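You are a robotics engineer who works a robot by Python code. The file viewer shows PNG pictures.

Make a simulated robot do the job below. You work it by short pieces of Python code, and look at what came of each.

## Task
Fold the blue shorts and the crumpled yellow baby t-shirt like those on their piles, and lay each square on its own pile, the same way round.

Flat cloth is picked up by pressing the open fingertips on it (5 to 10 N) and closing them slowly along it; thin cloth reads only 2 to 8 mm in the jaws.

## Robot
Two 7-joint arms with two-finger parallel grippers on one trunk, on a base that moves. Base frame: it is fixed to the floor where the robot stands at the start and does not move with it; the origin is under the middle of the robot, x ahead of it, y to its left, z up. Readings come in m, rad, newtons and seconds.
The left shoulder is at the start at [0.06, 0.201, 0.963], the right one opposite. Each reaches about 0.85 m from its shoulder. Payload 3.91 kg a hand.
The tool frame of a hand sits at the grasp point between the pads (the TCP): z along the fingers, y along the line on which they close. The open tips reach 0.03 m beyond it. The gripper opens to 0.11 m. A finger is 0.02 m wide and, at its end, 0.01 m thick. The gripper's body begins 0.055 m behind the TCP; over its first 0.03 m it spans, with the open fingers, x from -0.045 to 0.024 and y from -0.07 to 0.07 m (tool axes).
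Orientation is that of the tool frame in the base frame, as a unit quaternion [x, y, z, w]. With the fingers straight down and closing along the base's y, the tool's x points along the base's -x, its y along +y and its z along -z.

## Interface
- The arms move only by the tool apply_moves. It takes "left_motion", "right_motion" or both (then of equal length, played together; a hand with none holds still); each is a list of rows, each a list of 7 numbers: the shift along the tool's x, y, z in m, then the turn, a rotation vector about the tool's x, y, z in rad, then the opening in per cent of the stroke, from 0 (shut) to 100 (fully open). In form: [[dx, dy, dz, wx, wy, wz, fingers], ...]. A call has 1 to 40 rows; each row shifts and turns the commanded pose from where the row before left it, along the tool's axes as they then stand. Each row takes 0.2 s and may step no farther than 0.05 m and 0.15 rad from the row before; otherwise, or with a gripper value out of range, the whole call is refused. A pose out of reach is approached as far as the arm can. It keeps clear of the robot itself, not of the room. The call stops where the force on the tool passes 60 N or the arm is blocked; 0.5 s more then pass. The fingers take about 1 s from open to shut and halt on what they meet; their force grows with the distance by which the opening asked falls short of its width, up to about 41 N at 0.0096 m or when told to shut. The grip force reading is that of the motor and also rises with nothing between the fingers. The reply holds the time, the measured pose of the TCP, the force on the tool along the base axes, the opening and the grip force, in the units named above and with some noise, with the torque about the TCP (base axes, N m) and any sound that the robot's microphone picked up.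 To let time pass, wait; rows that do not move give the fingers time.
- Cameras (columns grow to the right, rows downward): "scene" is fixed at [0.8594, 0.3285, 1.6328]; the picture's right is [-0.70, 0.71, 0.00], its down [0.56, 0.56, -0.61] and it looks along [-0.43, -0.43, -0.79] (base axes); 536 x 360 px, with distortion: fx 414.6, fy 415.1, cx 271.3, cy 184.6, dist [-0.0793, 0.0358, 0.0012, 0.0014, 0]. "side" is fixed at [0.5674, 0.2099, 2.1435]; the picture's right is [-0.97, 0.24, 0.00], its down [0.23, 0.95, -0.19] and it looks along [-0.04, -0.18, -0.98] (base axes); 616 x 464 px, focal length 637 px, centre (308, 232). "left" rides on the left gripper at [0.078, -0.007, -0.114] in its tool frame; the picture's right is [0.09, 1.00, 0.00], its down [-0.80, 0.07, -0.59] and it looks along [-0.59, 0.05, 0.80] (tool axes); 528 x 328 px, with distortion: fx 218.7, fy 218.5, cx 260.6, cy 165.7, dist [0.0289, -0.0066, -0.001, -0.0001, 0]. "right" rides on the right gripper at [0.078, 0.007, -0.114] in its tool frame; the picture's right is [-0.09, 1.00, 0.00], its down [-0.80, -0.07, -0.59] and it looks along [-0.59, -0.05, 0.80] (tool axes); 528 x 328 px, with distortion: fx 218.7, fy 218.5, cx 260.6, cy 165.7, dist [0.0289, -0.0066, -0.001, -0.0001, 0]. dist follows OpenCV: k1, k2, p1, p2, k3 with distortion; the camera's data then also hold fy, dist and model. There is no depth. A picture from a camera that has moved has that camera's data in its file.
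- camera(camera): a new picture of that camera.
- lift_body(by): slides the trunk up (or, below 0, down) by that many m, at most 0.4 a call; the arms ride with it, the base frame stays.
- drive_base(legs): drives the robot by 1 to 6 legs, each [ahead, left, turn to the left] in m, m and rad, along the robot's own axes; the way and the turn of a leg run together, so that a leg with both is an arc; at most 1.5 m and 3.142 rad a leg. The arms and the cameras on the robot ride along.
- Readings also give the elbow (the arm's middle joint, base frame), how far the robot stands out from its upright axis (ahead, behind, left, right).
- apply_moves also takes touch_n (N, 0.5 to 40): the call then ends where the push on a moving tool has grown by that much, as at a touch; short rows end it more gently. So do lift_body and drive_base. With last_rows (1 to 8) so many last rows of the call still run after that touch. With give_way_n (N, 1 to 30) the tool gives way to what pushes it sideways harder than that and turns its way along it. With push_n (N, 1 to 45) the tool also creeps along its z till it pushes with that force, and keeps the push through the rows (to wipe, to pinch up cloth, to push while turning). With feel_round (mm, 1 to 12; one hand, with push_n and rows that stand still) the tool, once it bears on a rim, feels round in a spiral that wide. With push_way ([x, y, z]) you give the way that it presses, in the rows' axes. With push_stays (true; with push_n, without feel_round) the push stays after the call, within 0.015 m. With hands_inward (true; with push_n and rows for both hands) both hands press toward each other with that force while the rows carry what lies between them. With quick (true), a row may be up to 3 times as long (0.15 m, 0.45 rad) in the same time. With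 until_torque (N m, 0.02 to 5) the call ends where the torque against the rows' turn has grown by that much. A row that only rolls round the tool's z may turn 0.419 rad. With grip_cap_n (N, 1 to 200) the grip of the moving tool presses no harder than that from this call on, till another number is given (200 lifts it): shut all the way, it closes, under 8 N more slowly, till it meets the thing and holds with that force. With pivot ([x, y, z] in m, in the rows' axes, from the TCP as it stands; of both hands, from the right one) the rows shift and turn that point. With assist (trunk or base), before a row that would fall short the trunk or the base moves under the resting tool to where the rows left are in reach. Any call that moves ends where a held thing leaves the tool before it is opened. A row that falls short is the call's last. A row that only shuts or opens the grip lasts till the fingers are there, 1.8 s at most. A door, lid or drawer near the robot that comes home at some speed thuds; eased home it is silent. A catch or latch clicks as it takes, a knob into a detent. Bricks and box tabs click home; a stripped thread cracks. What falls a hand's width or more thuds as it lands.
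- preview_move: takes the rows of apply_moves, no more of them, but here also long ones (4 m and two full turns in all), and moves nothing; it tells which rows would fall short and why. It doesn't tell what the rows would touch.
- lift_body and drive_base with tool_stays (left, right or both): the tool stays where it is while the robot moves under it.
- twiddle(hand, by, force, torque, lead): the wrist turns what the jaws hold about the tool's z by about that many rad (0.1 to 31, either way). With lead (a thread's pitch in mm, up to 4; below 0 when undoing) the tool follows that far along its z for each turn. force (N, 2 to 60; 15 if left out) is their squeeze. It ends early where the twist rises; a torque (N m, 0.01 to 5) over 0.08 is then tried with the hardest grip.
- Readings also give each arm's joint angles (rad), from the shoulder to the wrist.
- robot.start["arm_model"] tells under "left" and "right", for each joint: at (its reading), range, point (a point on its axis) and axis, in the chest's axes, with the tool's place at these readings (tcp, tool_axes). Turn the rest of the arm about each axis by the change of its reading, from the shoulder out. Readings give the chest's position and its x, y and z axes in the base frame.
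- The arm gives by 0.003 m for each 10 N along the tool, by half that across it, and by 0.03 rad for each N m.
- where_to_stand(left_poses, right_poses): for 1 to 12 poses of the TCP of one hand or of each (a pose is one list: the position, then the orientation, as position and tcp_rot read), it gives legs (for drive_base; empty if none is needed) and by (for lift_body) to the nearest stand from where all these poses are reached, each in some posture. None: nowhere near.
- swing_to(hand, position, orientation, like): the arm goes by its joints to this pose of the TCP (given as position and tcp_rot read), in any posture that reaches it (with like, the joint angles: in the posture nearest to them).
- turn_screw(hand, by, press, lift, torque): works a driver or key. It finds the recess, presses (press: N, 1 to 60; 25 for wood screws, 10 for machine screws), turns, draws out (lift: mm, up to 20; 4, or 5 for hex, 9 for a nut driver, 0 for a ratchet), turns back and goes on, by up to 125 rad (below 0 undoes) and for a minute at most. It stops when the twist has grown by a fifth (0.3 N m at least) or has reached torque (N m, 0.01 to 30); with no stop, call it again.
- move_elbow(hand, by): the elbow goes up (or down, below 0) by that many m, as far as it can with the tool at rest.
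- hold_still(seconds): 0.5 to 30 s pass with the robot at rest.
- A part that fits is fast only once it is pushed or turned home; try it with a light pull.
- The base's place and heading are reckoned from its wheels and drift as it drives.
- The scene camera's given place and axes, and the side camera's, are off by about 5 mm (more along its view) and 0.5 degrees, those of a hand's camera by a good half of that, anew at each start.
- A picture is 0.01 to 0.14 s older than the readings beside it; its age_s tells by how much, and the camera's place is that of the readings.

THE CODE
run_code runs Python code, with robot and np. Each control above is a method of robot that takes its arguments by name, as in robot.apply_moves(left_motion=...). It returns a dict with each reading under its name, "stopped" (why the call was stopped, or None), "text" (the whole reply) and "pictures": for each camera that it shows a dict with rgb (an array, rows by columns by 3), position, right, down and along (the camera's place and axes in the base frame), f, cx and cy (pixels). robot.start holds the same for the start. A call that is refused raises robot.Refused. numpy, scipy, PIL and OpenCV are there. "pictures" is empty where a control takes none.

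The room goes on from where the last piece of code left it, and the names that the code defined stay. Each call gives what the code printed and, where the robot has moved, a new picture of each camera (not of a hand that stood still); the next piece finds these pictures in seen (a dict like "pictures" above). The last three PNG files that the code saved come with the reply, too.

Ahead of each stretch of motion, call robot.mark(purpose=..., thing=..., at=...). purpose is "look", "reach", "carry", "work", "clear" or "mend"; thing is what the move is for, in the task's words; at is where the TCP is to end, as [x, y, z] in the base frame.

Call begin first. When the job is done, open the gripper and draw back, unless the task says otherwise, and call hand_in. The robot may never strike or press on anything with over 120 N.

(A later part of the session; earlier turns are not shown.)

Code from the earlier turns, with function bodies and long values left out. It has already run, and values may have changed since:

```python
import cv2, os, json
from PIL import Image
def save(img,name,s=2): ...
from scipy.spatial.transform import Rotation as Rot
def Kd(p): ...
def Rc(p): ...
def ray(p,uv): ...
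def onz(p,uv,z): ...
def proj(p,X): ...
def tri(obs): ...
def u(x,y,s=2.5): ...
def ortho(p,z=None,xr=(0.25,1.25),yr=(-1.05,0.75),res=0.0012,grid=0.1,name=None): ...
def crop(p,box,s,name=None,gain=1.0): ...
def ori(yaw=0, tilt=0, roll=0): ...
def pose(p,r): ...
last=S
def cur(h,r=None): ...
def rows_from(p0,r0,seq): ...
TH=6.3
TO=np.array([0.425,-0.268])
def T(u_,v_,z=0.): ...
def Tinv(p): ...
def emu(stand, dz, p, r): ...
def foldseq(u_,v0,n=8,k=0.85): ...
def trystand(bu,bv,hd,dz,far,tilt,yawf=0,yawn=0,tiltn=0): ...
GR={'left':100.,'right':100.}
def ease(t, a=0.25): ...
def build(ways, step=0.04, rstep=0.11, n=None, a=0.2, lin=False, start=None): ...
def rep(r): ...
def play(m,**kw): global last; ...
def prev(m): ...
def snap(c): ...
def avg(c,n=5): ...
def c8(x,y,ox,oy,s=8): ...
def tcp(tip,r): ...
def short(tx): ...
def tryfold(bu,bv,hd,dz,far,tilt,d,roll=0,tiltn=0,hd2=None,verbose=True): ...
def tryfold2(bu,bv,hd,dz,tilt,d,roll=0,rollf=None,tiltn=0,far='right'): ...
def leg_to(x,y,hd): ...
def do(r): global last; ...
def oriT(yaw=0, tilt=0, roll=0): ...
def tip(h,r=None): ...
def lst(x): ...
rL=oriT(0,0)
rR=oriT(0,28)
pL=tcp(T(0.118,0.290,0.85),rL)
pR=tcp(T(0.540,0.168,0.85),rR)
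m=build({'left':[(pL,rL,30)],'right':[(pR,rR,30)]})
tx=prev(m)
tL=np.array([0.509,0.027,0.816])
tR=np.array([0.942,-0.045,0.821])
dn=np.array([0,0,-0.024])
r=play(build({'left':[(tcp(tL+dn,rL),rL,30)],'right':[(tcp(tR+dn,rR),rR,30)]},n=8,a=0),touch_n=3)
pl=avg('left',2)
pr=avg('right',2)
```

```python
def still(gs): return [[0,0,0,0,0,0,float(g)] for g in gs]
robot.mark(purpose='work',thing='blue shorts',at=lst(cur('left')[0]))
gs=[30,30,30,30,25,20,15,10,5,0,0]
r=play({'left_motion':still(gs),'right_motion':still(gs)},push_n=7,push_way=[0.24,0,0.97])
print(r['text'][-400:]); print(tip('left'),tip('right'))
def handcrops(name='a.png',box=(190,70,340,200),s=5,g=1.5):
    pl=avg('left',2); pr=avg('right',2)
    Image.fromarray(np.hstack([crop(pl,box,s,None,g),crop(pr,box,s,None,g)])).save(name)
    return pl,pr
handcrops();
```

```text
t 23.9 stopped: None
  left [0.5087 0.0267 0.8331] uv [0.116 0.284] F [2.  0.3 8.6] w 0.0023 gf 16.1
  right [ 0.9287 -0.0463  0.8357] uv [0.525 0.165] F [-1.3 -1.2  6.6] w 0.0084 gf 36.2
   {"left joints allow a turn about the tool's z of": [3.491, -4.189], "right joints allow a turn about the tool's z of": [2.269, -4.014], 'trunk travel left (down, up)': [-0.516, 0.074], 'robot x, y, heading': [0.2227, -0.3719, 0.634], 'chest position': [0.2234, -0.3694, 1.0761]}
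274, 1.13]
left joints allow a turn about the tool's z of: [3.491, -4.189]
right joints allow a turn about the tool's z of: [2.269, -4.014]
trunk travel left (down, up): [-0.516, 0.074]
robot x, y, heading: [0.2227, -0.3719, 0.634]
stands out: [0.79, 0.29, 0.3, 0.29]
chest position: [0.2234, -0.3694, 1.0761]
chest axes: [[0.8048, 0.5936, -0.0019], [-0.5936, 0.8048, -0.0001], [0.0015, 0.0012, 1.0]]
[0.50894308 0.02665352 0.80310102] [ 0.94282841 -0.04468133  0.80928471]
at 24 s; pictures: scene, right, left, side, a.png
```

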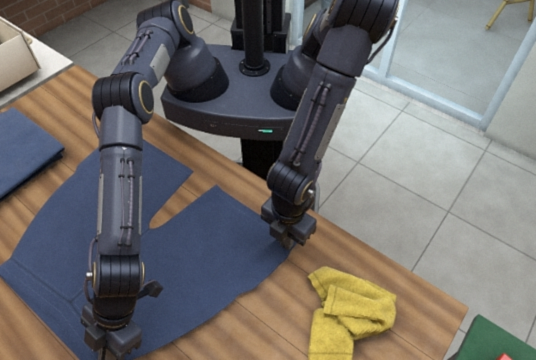

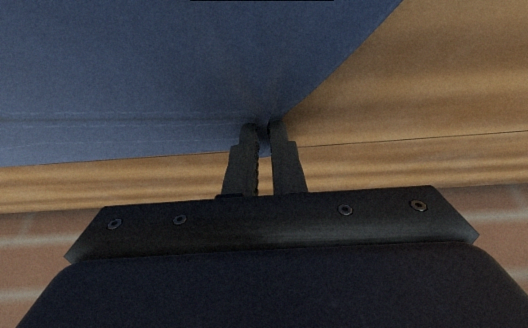

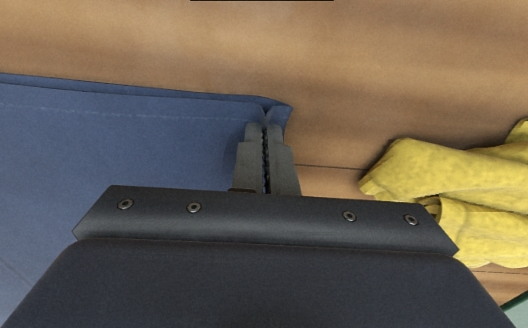

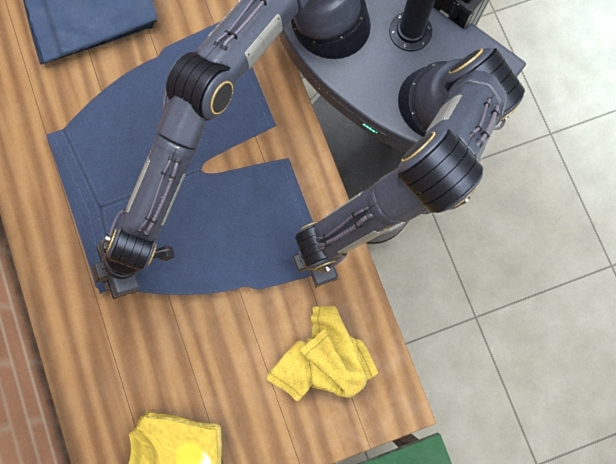

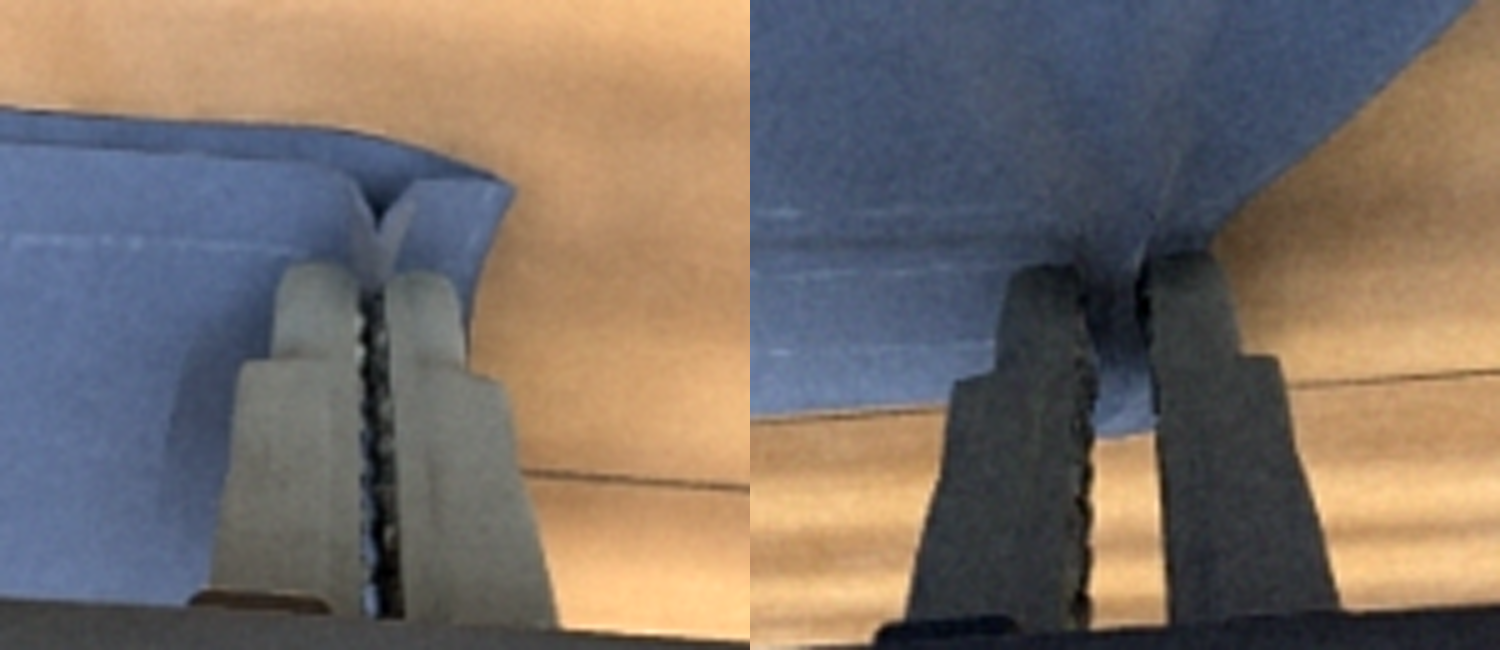

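```python
ZT=0.803
OFF={'side':np.array([0.0,-0.006,0.0]),'scene':np.array([0.004,0.002,0.0])}
def fixed(c,n=3):
    p=avg(c,n); p['position']=np.array(p['position'])+OFF[c]; return p
def orthoT(p,z=None,ur=(-0.05,0.70),vr=(-0.70,0.70),res=0.001,grid=0.05,name=None,gain=1.0):
    z=ZT if z is None else z
    us=ur[1]-res*np.arange(int(round((ur[1]-ur[0])/res))); vs=vr[1]-res*np.arange(int(round((vr[1]-vr[0])/res)))
    V,U=np.meshgrid(vs,us); c,s=np.cos(np.radians(TH)),np.sin(np.radians(TH))
    X=TO[0]+c*U-s*V; Y=TO[1]+s*U+c*V
    uv=proj(p,np.stack([X.ravel(),Y.ravel(),np.full(X.size,z)],1)).astype(np.float32)
    im=cv2.remap(p['rgb'],uv[:,0].reshape(X.shape),uv[:,1].reshape(X.shape),cv2.INTER_CUBIC)
    im=np.ascontiguousarray(np.clip(im.astype(np.float32)*gain,0,255).astype(np.uint8))
    if grid:
        ov=im.copy(); tx=[]
        for x in np.arange(np.ceil(ur[0]/grid-1e-6)*grid,ur[1],grid):
            r=int(round((ur[1]-x)/res)); cv2.line(ov,(0,r),(im.shape[1],r),(255,255,255),1); tx.append(('%.2f'%x,(2,r-2)))
        for y in np.arange(np.ceil(vr[0]/grid-1e-6)*grid,vr[1],grid):
            c_=int(round((vr[1]-y)/res)); cv2.line(ov,(c_,0),(c_,im.shape[0]),(255,255,255),1); tx.append(('%.2f'%y,(c_+2,12)))
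        im=cv2.addWeighted(im,0.75,ov,0.25,0)
        for t_,q in tx: cv2.putText(im,t_,q,0,0.38,(255,0,0),1,cv2.LINE_AA)
    if name: Image.fromarray(im).save(name)
    return im
sd=fixed('side'); sc=fixed('scene')
orthoT(sd,ur=(0,0.65),vr=(-0.45,0.45),res=0.0007,name='a.png',gain=1.2); orthoT(sc,ur=(0,0.65),vr=(-0.45,0.45),res=0.0007,name='b.png',gain=1.4)
print(Tinv(tip('left')),Tinv(tip('right')))
```

```text
[0.11576975 0.28366266] [0.53920695 0.1651465 ]
at 24 s; pictures: a.png, b.png
```

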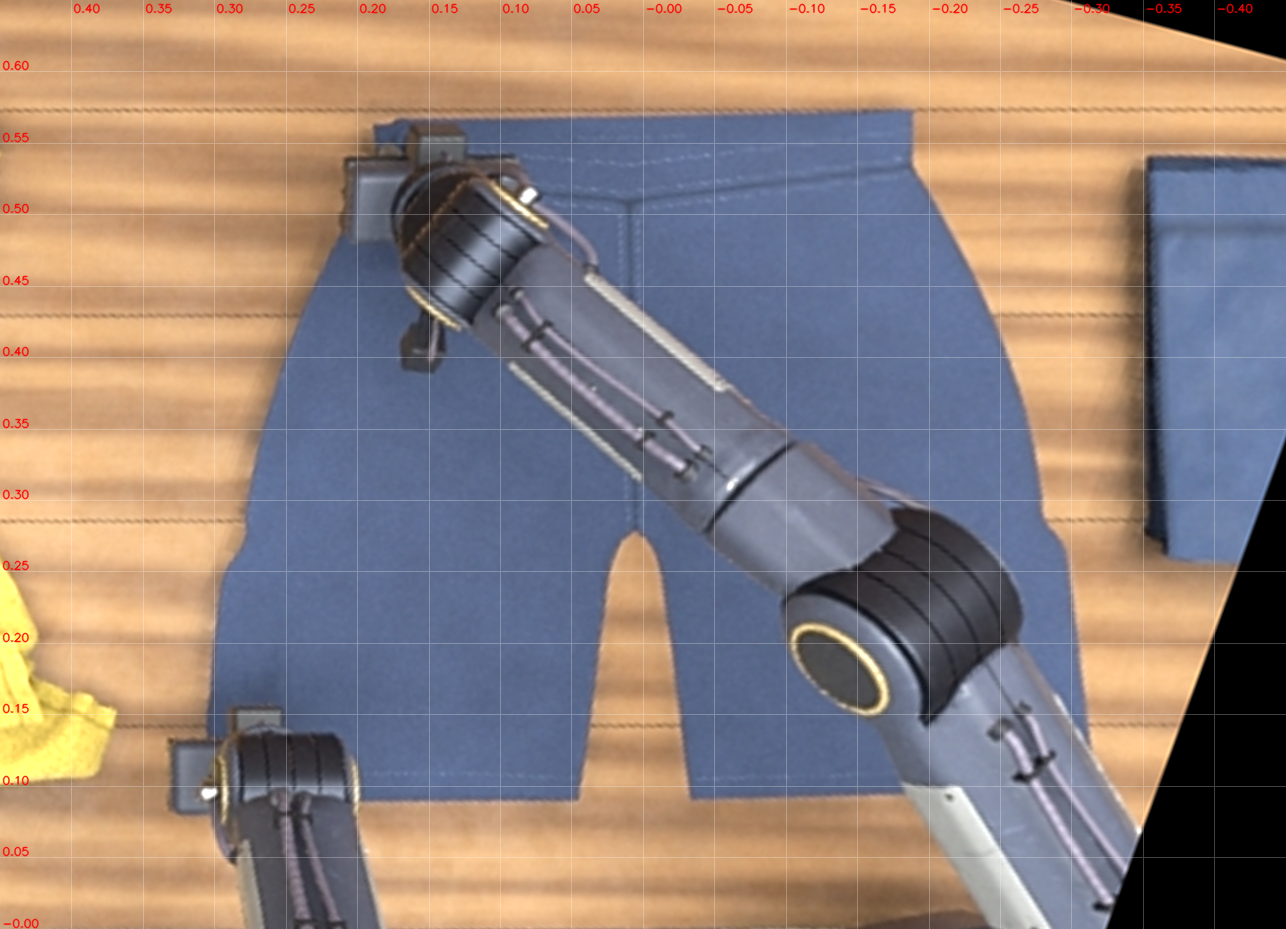

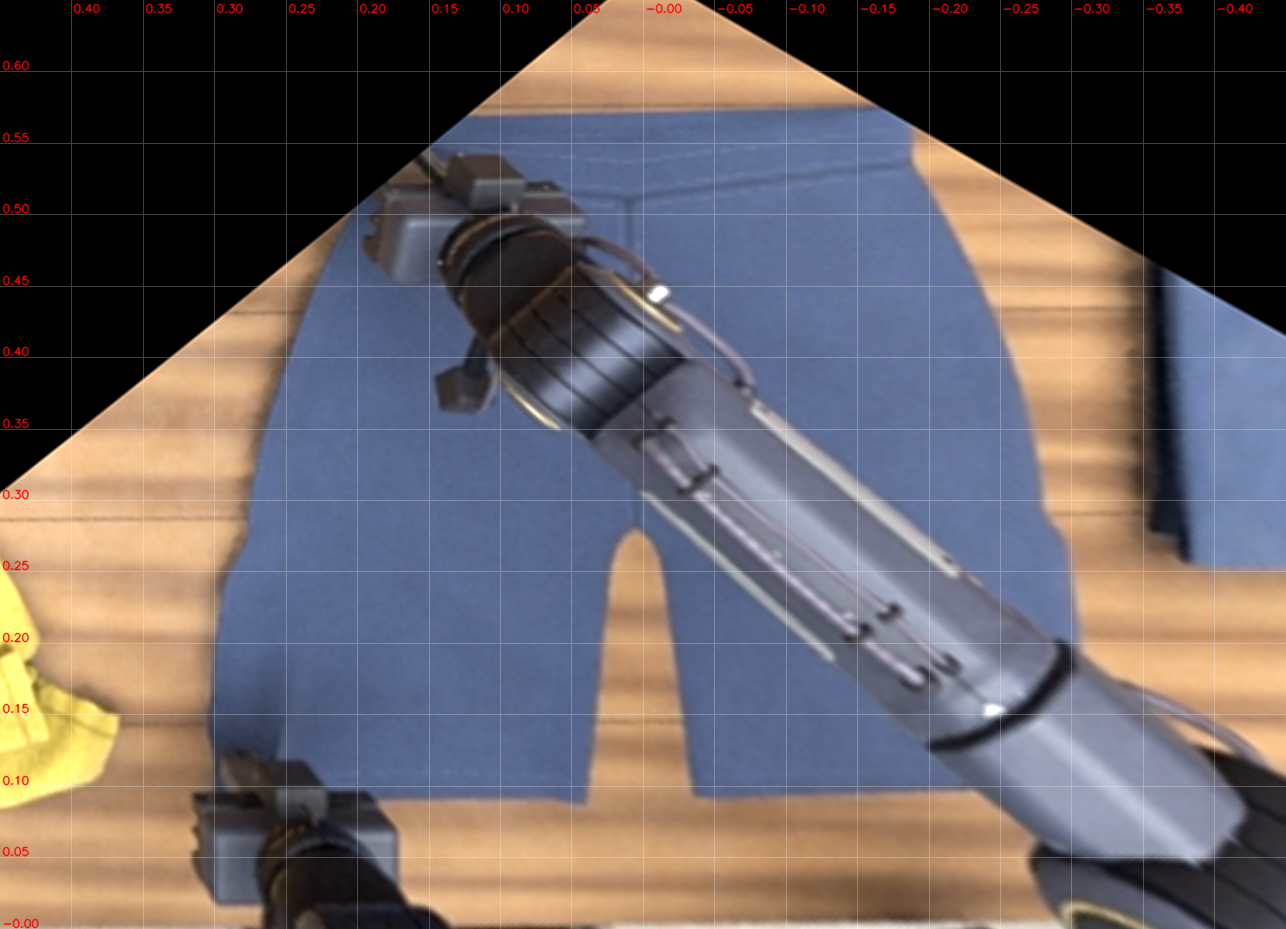

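```python
def WT(u_,v_,z_,r,g=None): return (tcp(T(u_,v_,z_),r),r,g)
wl=[];wr=[]
for t in (0.25,0.5,0.75,1.0):
    s=np.sin(np.pi/2*t)
    wl.append(WT(0.116+0.003*t,0.284+(0.131-0.284)*t,0.803+0.195*s,rL,0))
    wr.append(WT(0.539+0.001*t,0.165+(0.131-0.165)*t,0.809+0.078*s,rR,0))
m=build({'left':wl,'right':wr},step=0.025)
tx=prev(m); print(len(m['left_motion']),tx)
if tx.startswith('every'):
    robot.mark(purpose='work',thing='blue shorts',at=lst(wl[-1][0]))
    r=play(m); handcrops()
    save(fixed('scene')['rgb'],'b.png',2.5)
```

```text
13 every row is in reach
t 26.9 stopped: None
  left [ 0.5296 -0.1245  1.0253] uv [0.12  0.131] F [ 0.7  0.3 -0.5] w 0.0023 gf 15.8
  right [ 0.9334 -0.0807  0.9106] uv [0.526 0.13 ] F [-1.5 -0.3 -0.3] w 0.008 gf 35.2
   {"left joints allow a turn about the tool's z of": [3.84, -3.84], "right joints allow a turn about the tool's z of": [2.269, -4.014], 'trunk travel left (down, up)': [-0.516, 0.074], 'robot x, y, heading': [0.2227, -0.3719, 0.634], 'chest position': [0.2241, -0.3693, 1.076]}
at 27 s; pictures: scene, right, left, side, a.png, b.png
```

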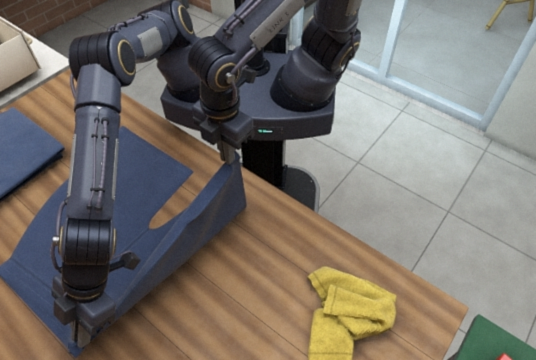

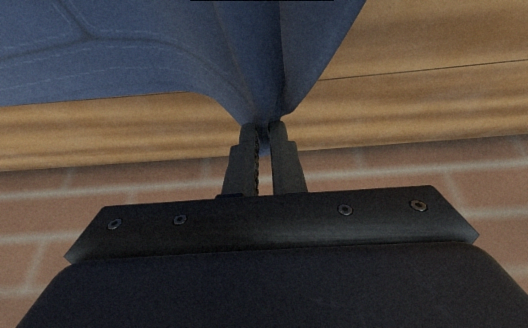

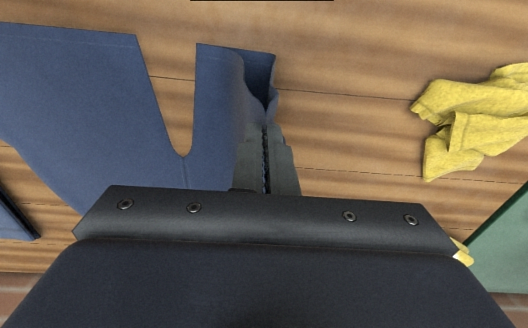

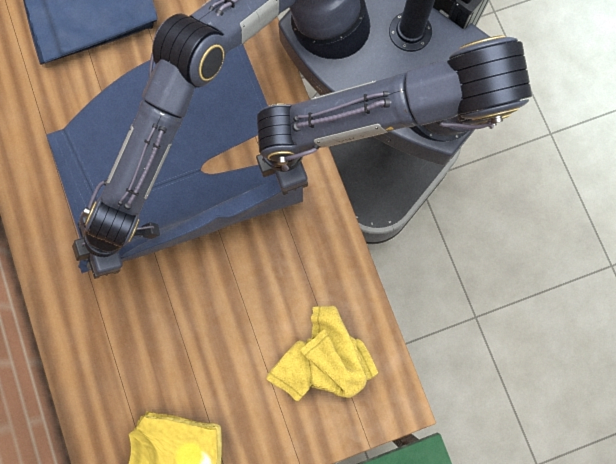

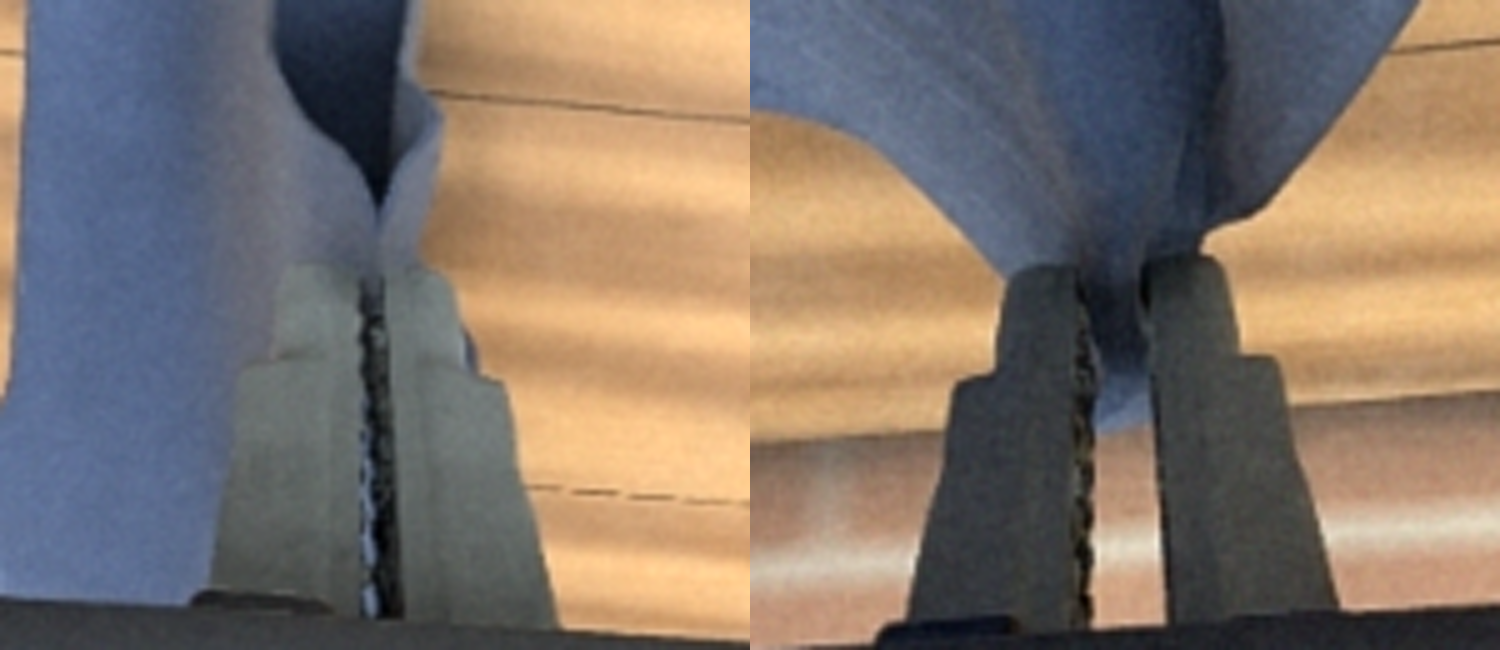

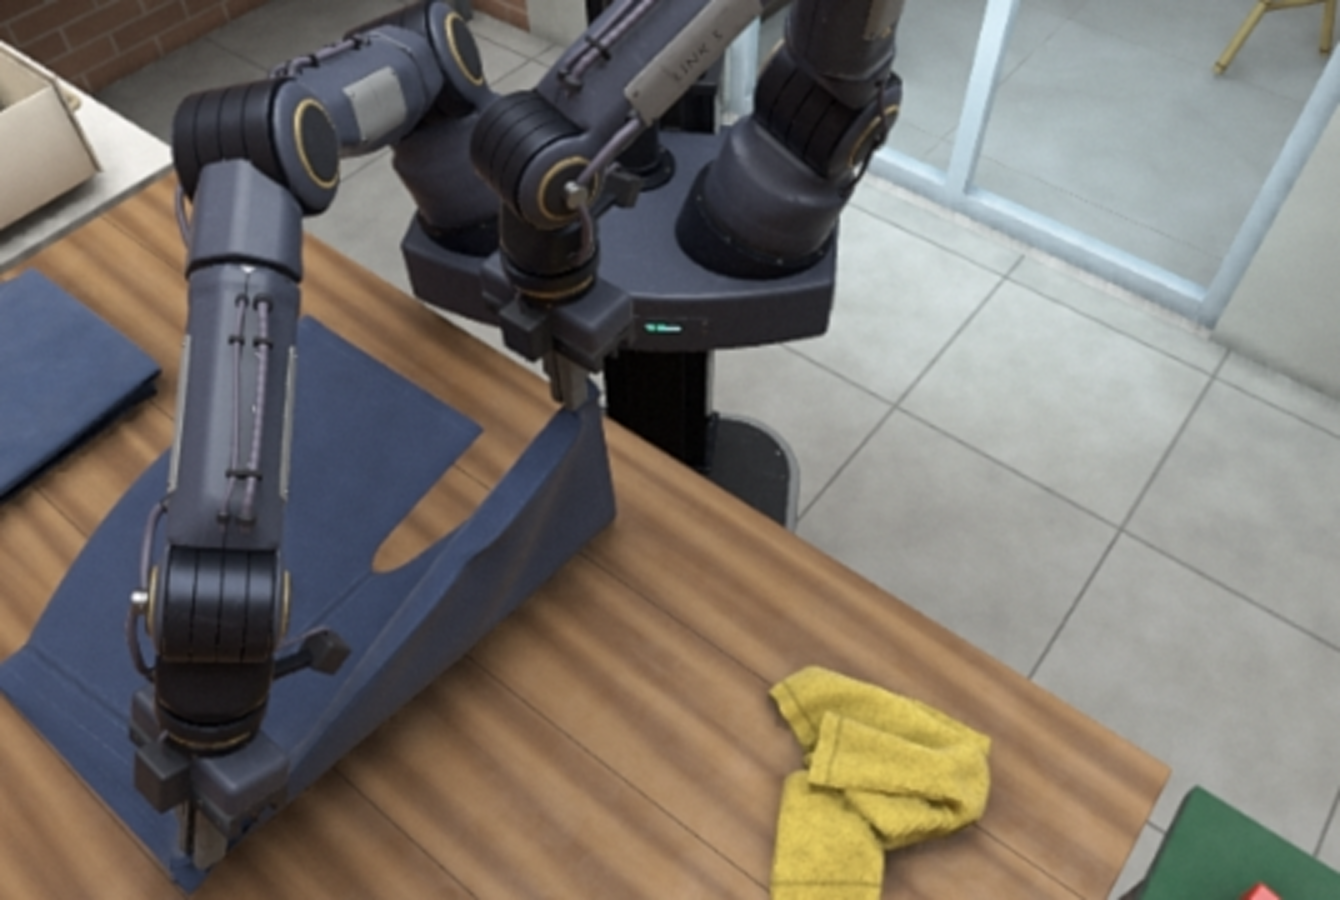

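```python
bx,by,bh=last['robot x, y, heading']; d=T(0,-0.24)-T(0,0)
L=leg_to(bx+d[0],by+d[1],np.degrees(bh)); print(L)
robot.mark(purpose='work',thing='blue shorts',at=lst(cur('left')[0]+d))
r=do(robot.drive_base(legs=[L]))
sd=fixed('side'); sc=fixed('scene')
orthoT(sd,ur=(0,0.65),vr=(-0.45,0.25),res=0.0007,name='a.png',gain=1.2); save(sc['rgb'],'b.png',2.5)
pl=avg('left',2); pr=avg('right',2)
a=orthoT(pl,ur=(0.0,0.3),vr=(-0.38,0.08),res=0.0007,gain=1.3); b=orthoT(pr,ur=(0.38,0.68),vr=(-0.38,0.08),res=0.0007,gain=1.5)
Image.fromarray(np.vstack([b,a])).save('c.png')
```

```text
[-0.12009257968614623, -0.2077926185029839, 0.0]
t 29.5 stopped: None
  left [ 0.5557 -0.3618  1.0252] uv [ 0.12  -0.108] F [ 0.9  0.2 -0.6] w 0.0023 gf 16.1
  right [ 0.9601 -0.3182  0.9103] uv [ 0.526 -0.109] F [-0.8  0.   0. ] w 0.008 gf 35.0
   {'trunk travel left (down, up)': [-0.516, 0.074], 'robot x, y, heading': [0.2465, -0.6055, 0.641], 'chest position': [0.2507, -0.6071, 1.0761]}
at 30 s; pictures: scene, right, left, side, a.png, b.png, c.png
```

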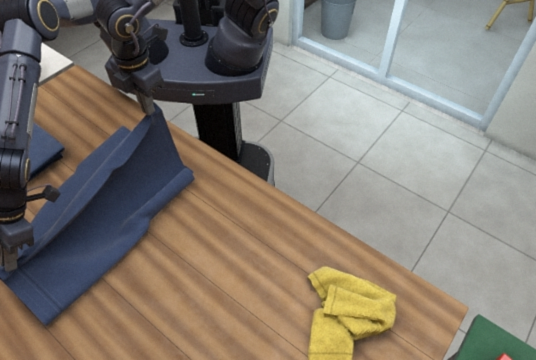

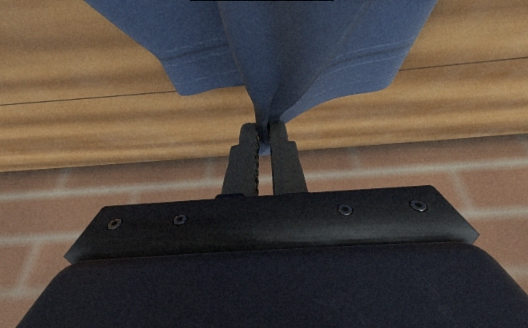

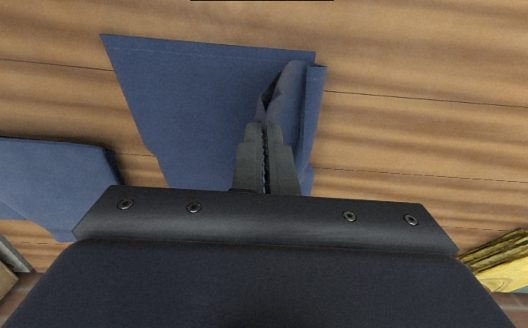

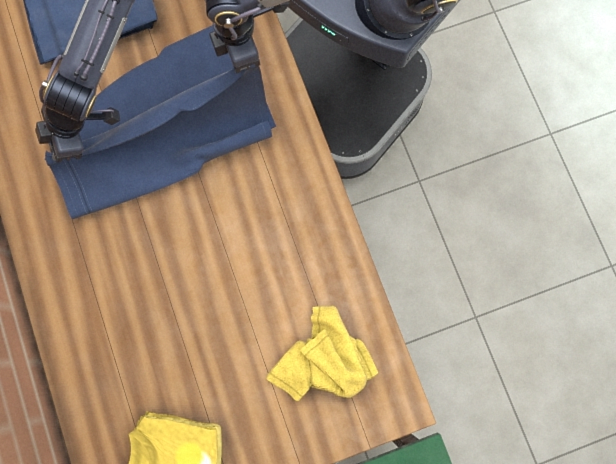

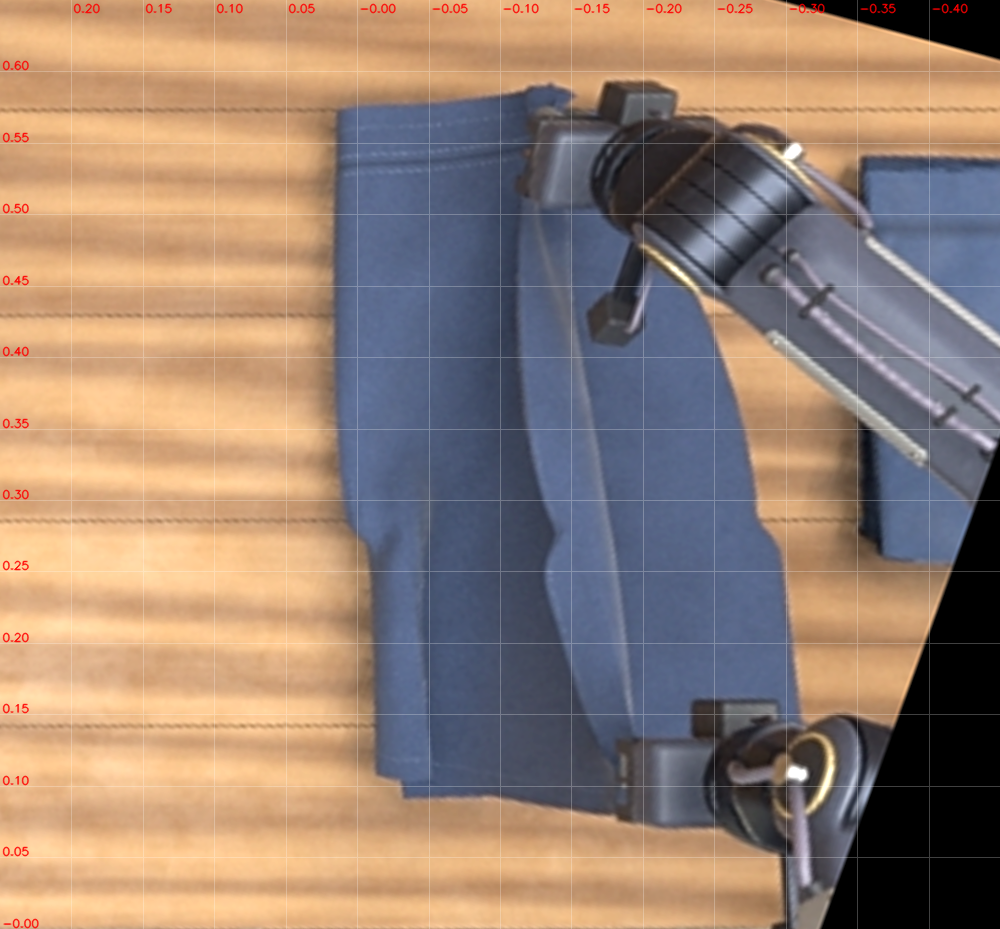

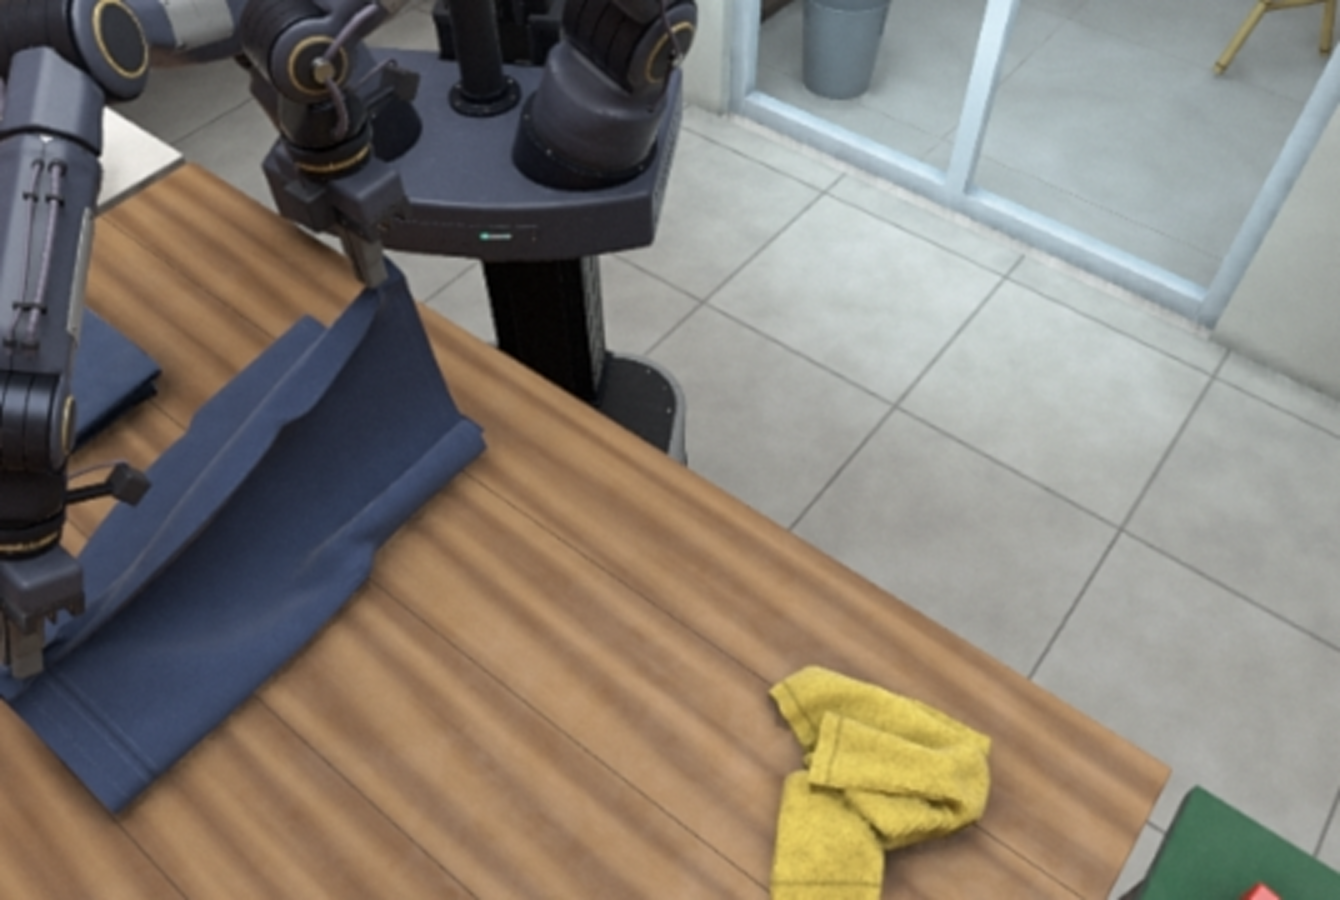

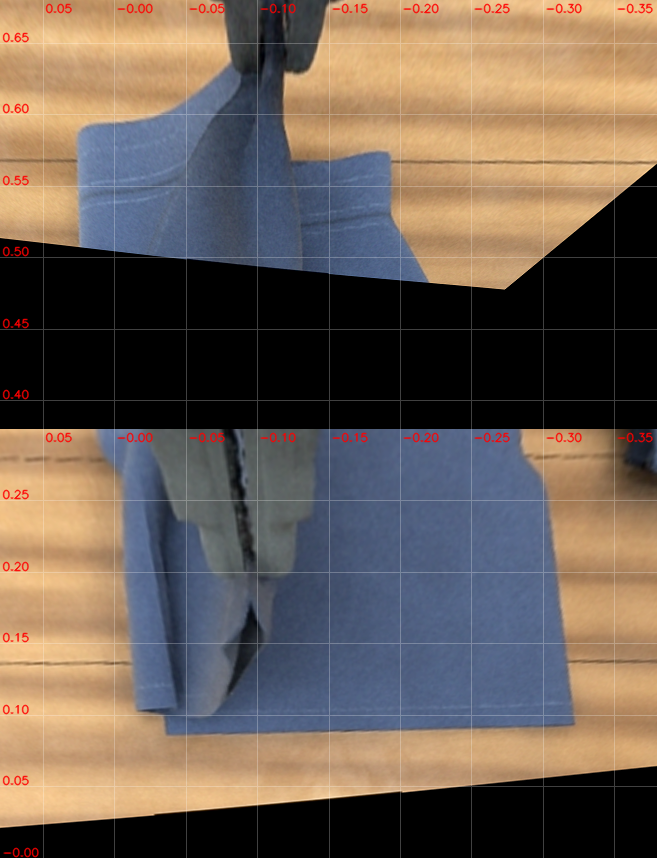

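```python
def fold_end(rollL,rollR):
    wl=[WT(0.120,-0.135,0.803+0.230,oriT(0,0,rollL*0.15),0),WT(0.120,-0.19,0.803+0.190,oriT(0,0,rollL*0.45),0),WT(0.121,-0.24,0.803+0.120,oriT(0,0,rollL*0.8),0),WT(0.122,-0.270,0.803+0.055,oriT(0,0,rollL),0),WT(0.122,-0.281,0.803+0.022,oriT(0,0,rollL),0)]
    wr=[WT(0.539,-0.112,0.803+0.090,oriT(0,28,rollR*0.15),0),WT(0.539,-0.122,0.803+0.078,oriT(0,28,rollR*0.45),0),WT(0.538,-0.136,0.803+0.060,oriT(0,28,rollR*0.8),0),WT(0.538,-0.146,0.803+0.040,oriT(0,28,rollR),0),WT(0.538,-0.151,0.803+0.027,oriT(0,28,rollR),0)]
    return wl,wr
for a_,b_ in [(50,50),(45,45),(40,45),(35,45),(30,40)]:
    wl,wr=fold_end(a_,b_); m=build({'left':wl,'right':wr},step=0.025,rstep=0.08)
    tx=prev(m); print(a_,b_,len(m['left_motion']),short(tx))
    if tx.startswith('every'): break
if tx.startswith('every'):
    robot.mark(purpose='work',thing='blue shorts',at=lst(wl[-1][0]))
    r=play(m); handcrops('c.png',(150,20,400,200),3)
    sd=fixed('side'); sc=fixed('scene')
    orthoT(sd,ur=(0,0.65),vr=(-0.45,0.25),res=0.0007,name='a.png',gain=1.2); crop(sc,(0,60,260,340),4,'b.png',1.5)
```

```text
50 50 17 left hand would fall short: row 10, 11, 12, 14 (row 10: the arm would meet the other arm; short by 0.015 m and 0.052 rad; no clear posture reaches the last pose from here; it does with the base -0.1 m ahead and 0.0 to the left; it does with the tool turned by [-0.401, 0.192, 0.279] rad about the base axes)
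45 45 17 left hand would fall short: row 10, 11, 13 (row 10: the arm would meet the other arm; short by 0.014 m and 0.035 rad; no clear posture reaches the last pose from here; it does with the base -0.1 m ahead and 0.0 to the left; it does with the tool turned by [-0.524, -0.052, 0.0] rad about the base axes)
40 45 17 left hand would fall short: row 11 (row 11: the arm would meet the other arm; short by 0.015 m and 0.035 rad; no clear posture reaches the last pose from here; it does with the base -0.1 m ahead and 0.0 to the left; it does with the tool turned by [-0.524, -0.052, 0.0] rad about the base axes)
35 45 17 every row is in reach
t 34.3 stopped: None
  left [ 0.5783 -0.5504  0.8491] uv [ 0.121 -0.298] F [ 0.7  0.6 -0.2] w 0.0023 gf 15.9
  right [ 0.9643 -0.3788  0.849 ] uv [ 0.524 -0.169] F [-0.4 -0.2  0.1] w 0.008 gf 34.5
   {"left joints allow a turn about the tool's z of": [4.363, -0.175], "right joints allow a turn about the tool's z of": [4.014, -4.363], 'trunk travel left (down, up)': [-0.516, 0.074], 'robot x, y, heading': [0.2465, -0.6056, 0.641], 'chest position': [0.2512, -0.6086, 1.0761]}
at 34 s; pictures: scene, right, left, side, c.png, a.png, b.png
```

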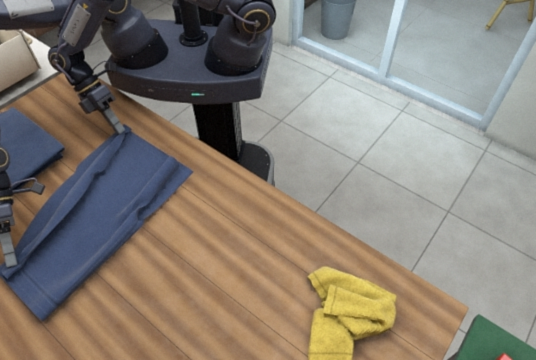

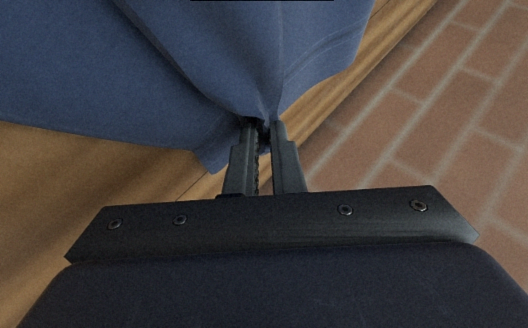

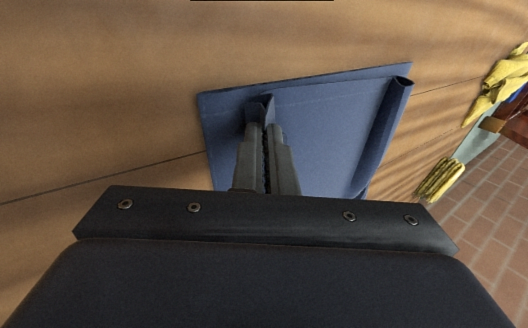

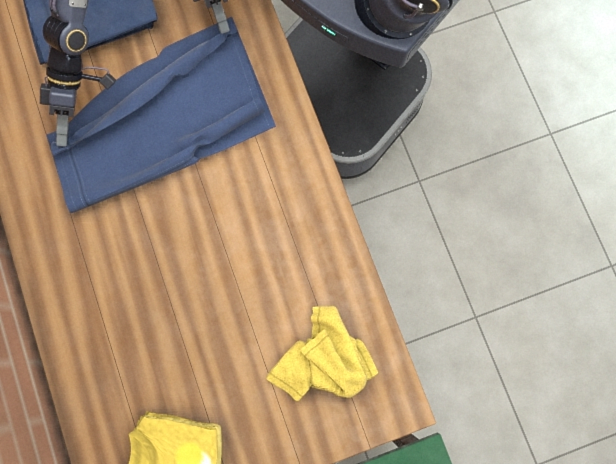

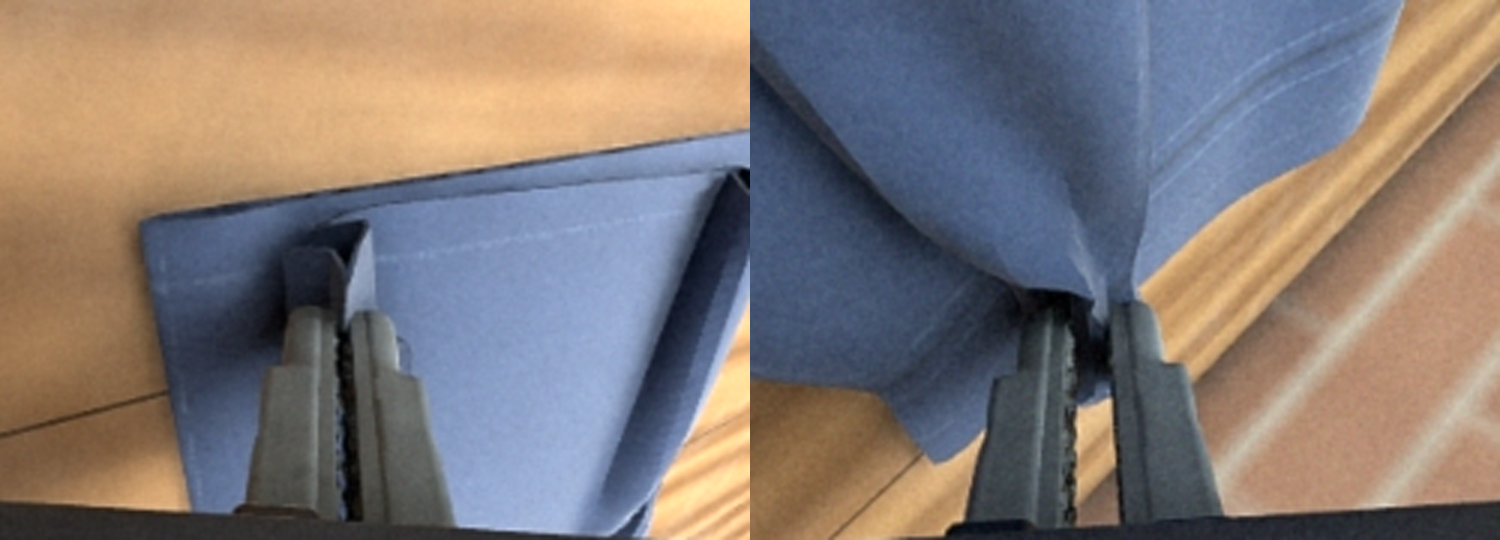

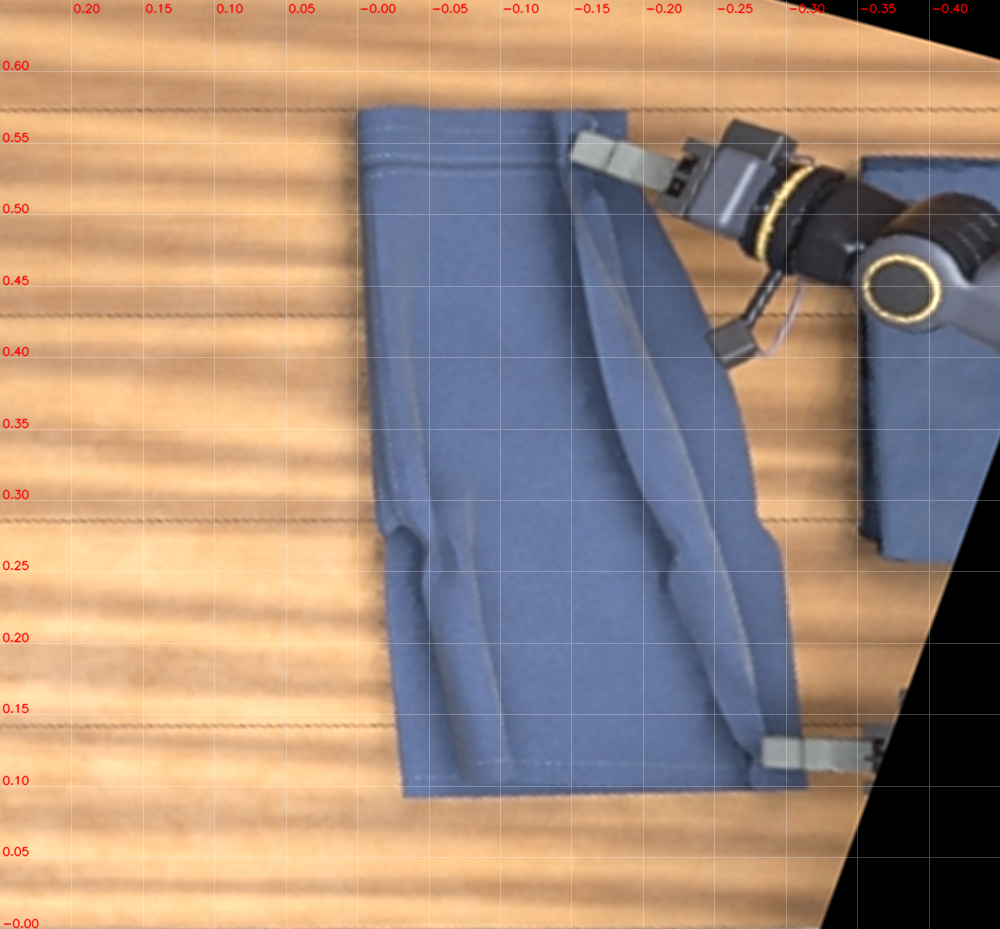

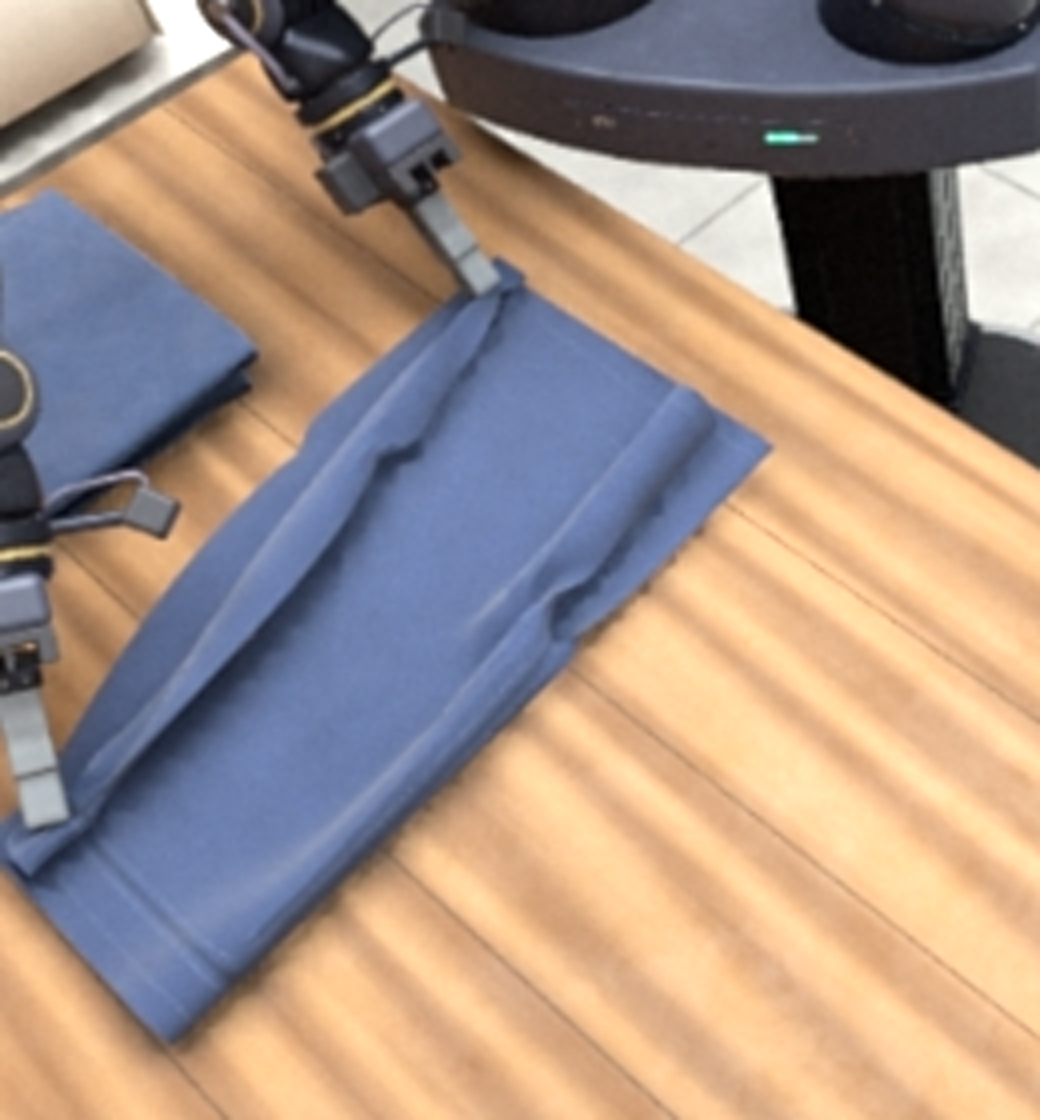

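```python
rl=oriT(0,0,35); rr=oriT(0,28,45)
wl=[WT(0.123,-0.284,0.803+0.019,rl,0),WT(0.123,-0.286,0.803+0.019,rl,22)]
wr=[WT(0.536,-0.153,0.803+0.025,rr,0),WT(0.536,-0.155,0.803+0.025,rr,24)]
m1=build({'left':wl,'right':wr},n=5,a=0,lin=True)
robot.mark(purpose='clear',thing='blue shorts',at=lst(tcp(T(0.14,-0.30,0.92),rl)))
r=play(m1)
wl=[WT(0.123,-0.315,0.803+0.035,rl,25),WT(0.14,-0.31,0.803+0.11,oriT(0,0,15),35)]
wr=[WT(0.536,-0.19,0.803+0.04,rr,27),WT(0.50,-0.25,0.803+0.12,oriT(0,20,25),35)]
m=build({'left':wl,'right':wr},step=0.025)
tx=prev(m); print(short(tx))
if tx.startswith('every'):
    r=play(m)
sd=fixed('side'); sc=fixed('scene')
orthoT(sd,ur=(0,0.65),vr=(-0.45,0.25),res=0.0007,name='a.png',gain=1.2); crop(sc,(0,60,260,340),4,'b.png',1.5);
```

```text
t 40.8 stopped: None
  left [ 0.5808 -0.5563  0.8464] uv [ 0.123 -0.304] F [ 0.   0.5 -0.6] w 0.0243 gf 0.1
  right [ 0.963  -0.383   0.8459] uv [ 0.522 -0.173] F [ 0.  -0.1  0.1] w 0.0266 gf 0.0
   {"left joints allow a turn about the tool's z of": [4.363, -0.175], "right joints allow a turn about the tool's z of": [4.014, -4.363], 'trunk travel left (down, up)': [-0.516, 0.074], 'robot x, y, heading': [0.2465, -0.6056, 0.641], 'chest position': [0.2513, -0.6086, 1.076]}
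every row is in reach
t 42.9 stopped: None
  left [ 0.5983 -0.5683  0.9426] uv [ 0.139 -0.318] F [0.  0.6 0. ] w 0.0384 gf 0.0
  right [ 0.9401 -0.4753  0.9486] uv [ 0.489 -0.263] F [ 0.3 -0.2  0.2] w 0.0376 gf 0.0
   {"left joints allow a turn about the tool's z of": [4.189, -2.793], "right joints allow a turn about the tool's z of": [3.142, -4.014], 'trunk travel left (down, up)': [-0.516, 0.074], 'robot x, y, heading': [0.2465, -0.6056, 0.641], 'chest position': [0.2511, -0.6085, 1.0756]}
at 43 s; pictures: scene, right, left, side, a.png, b.png
```

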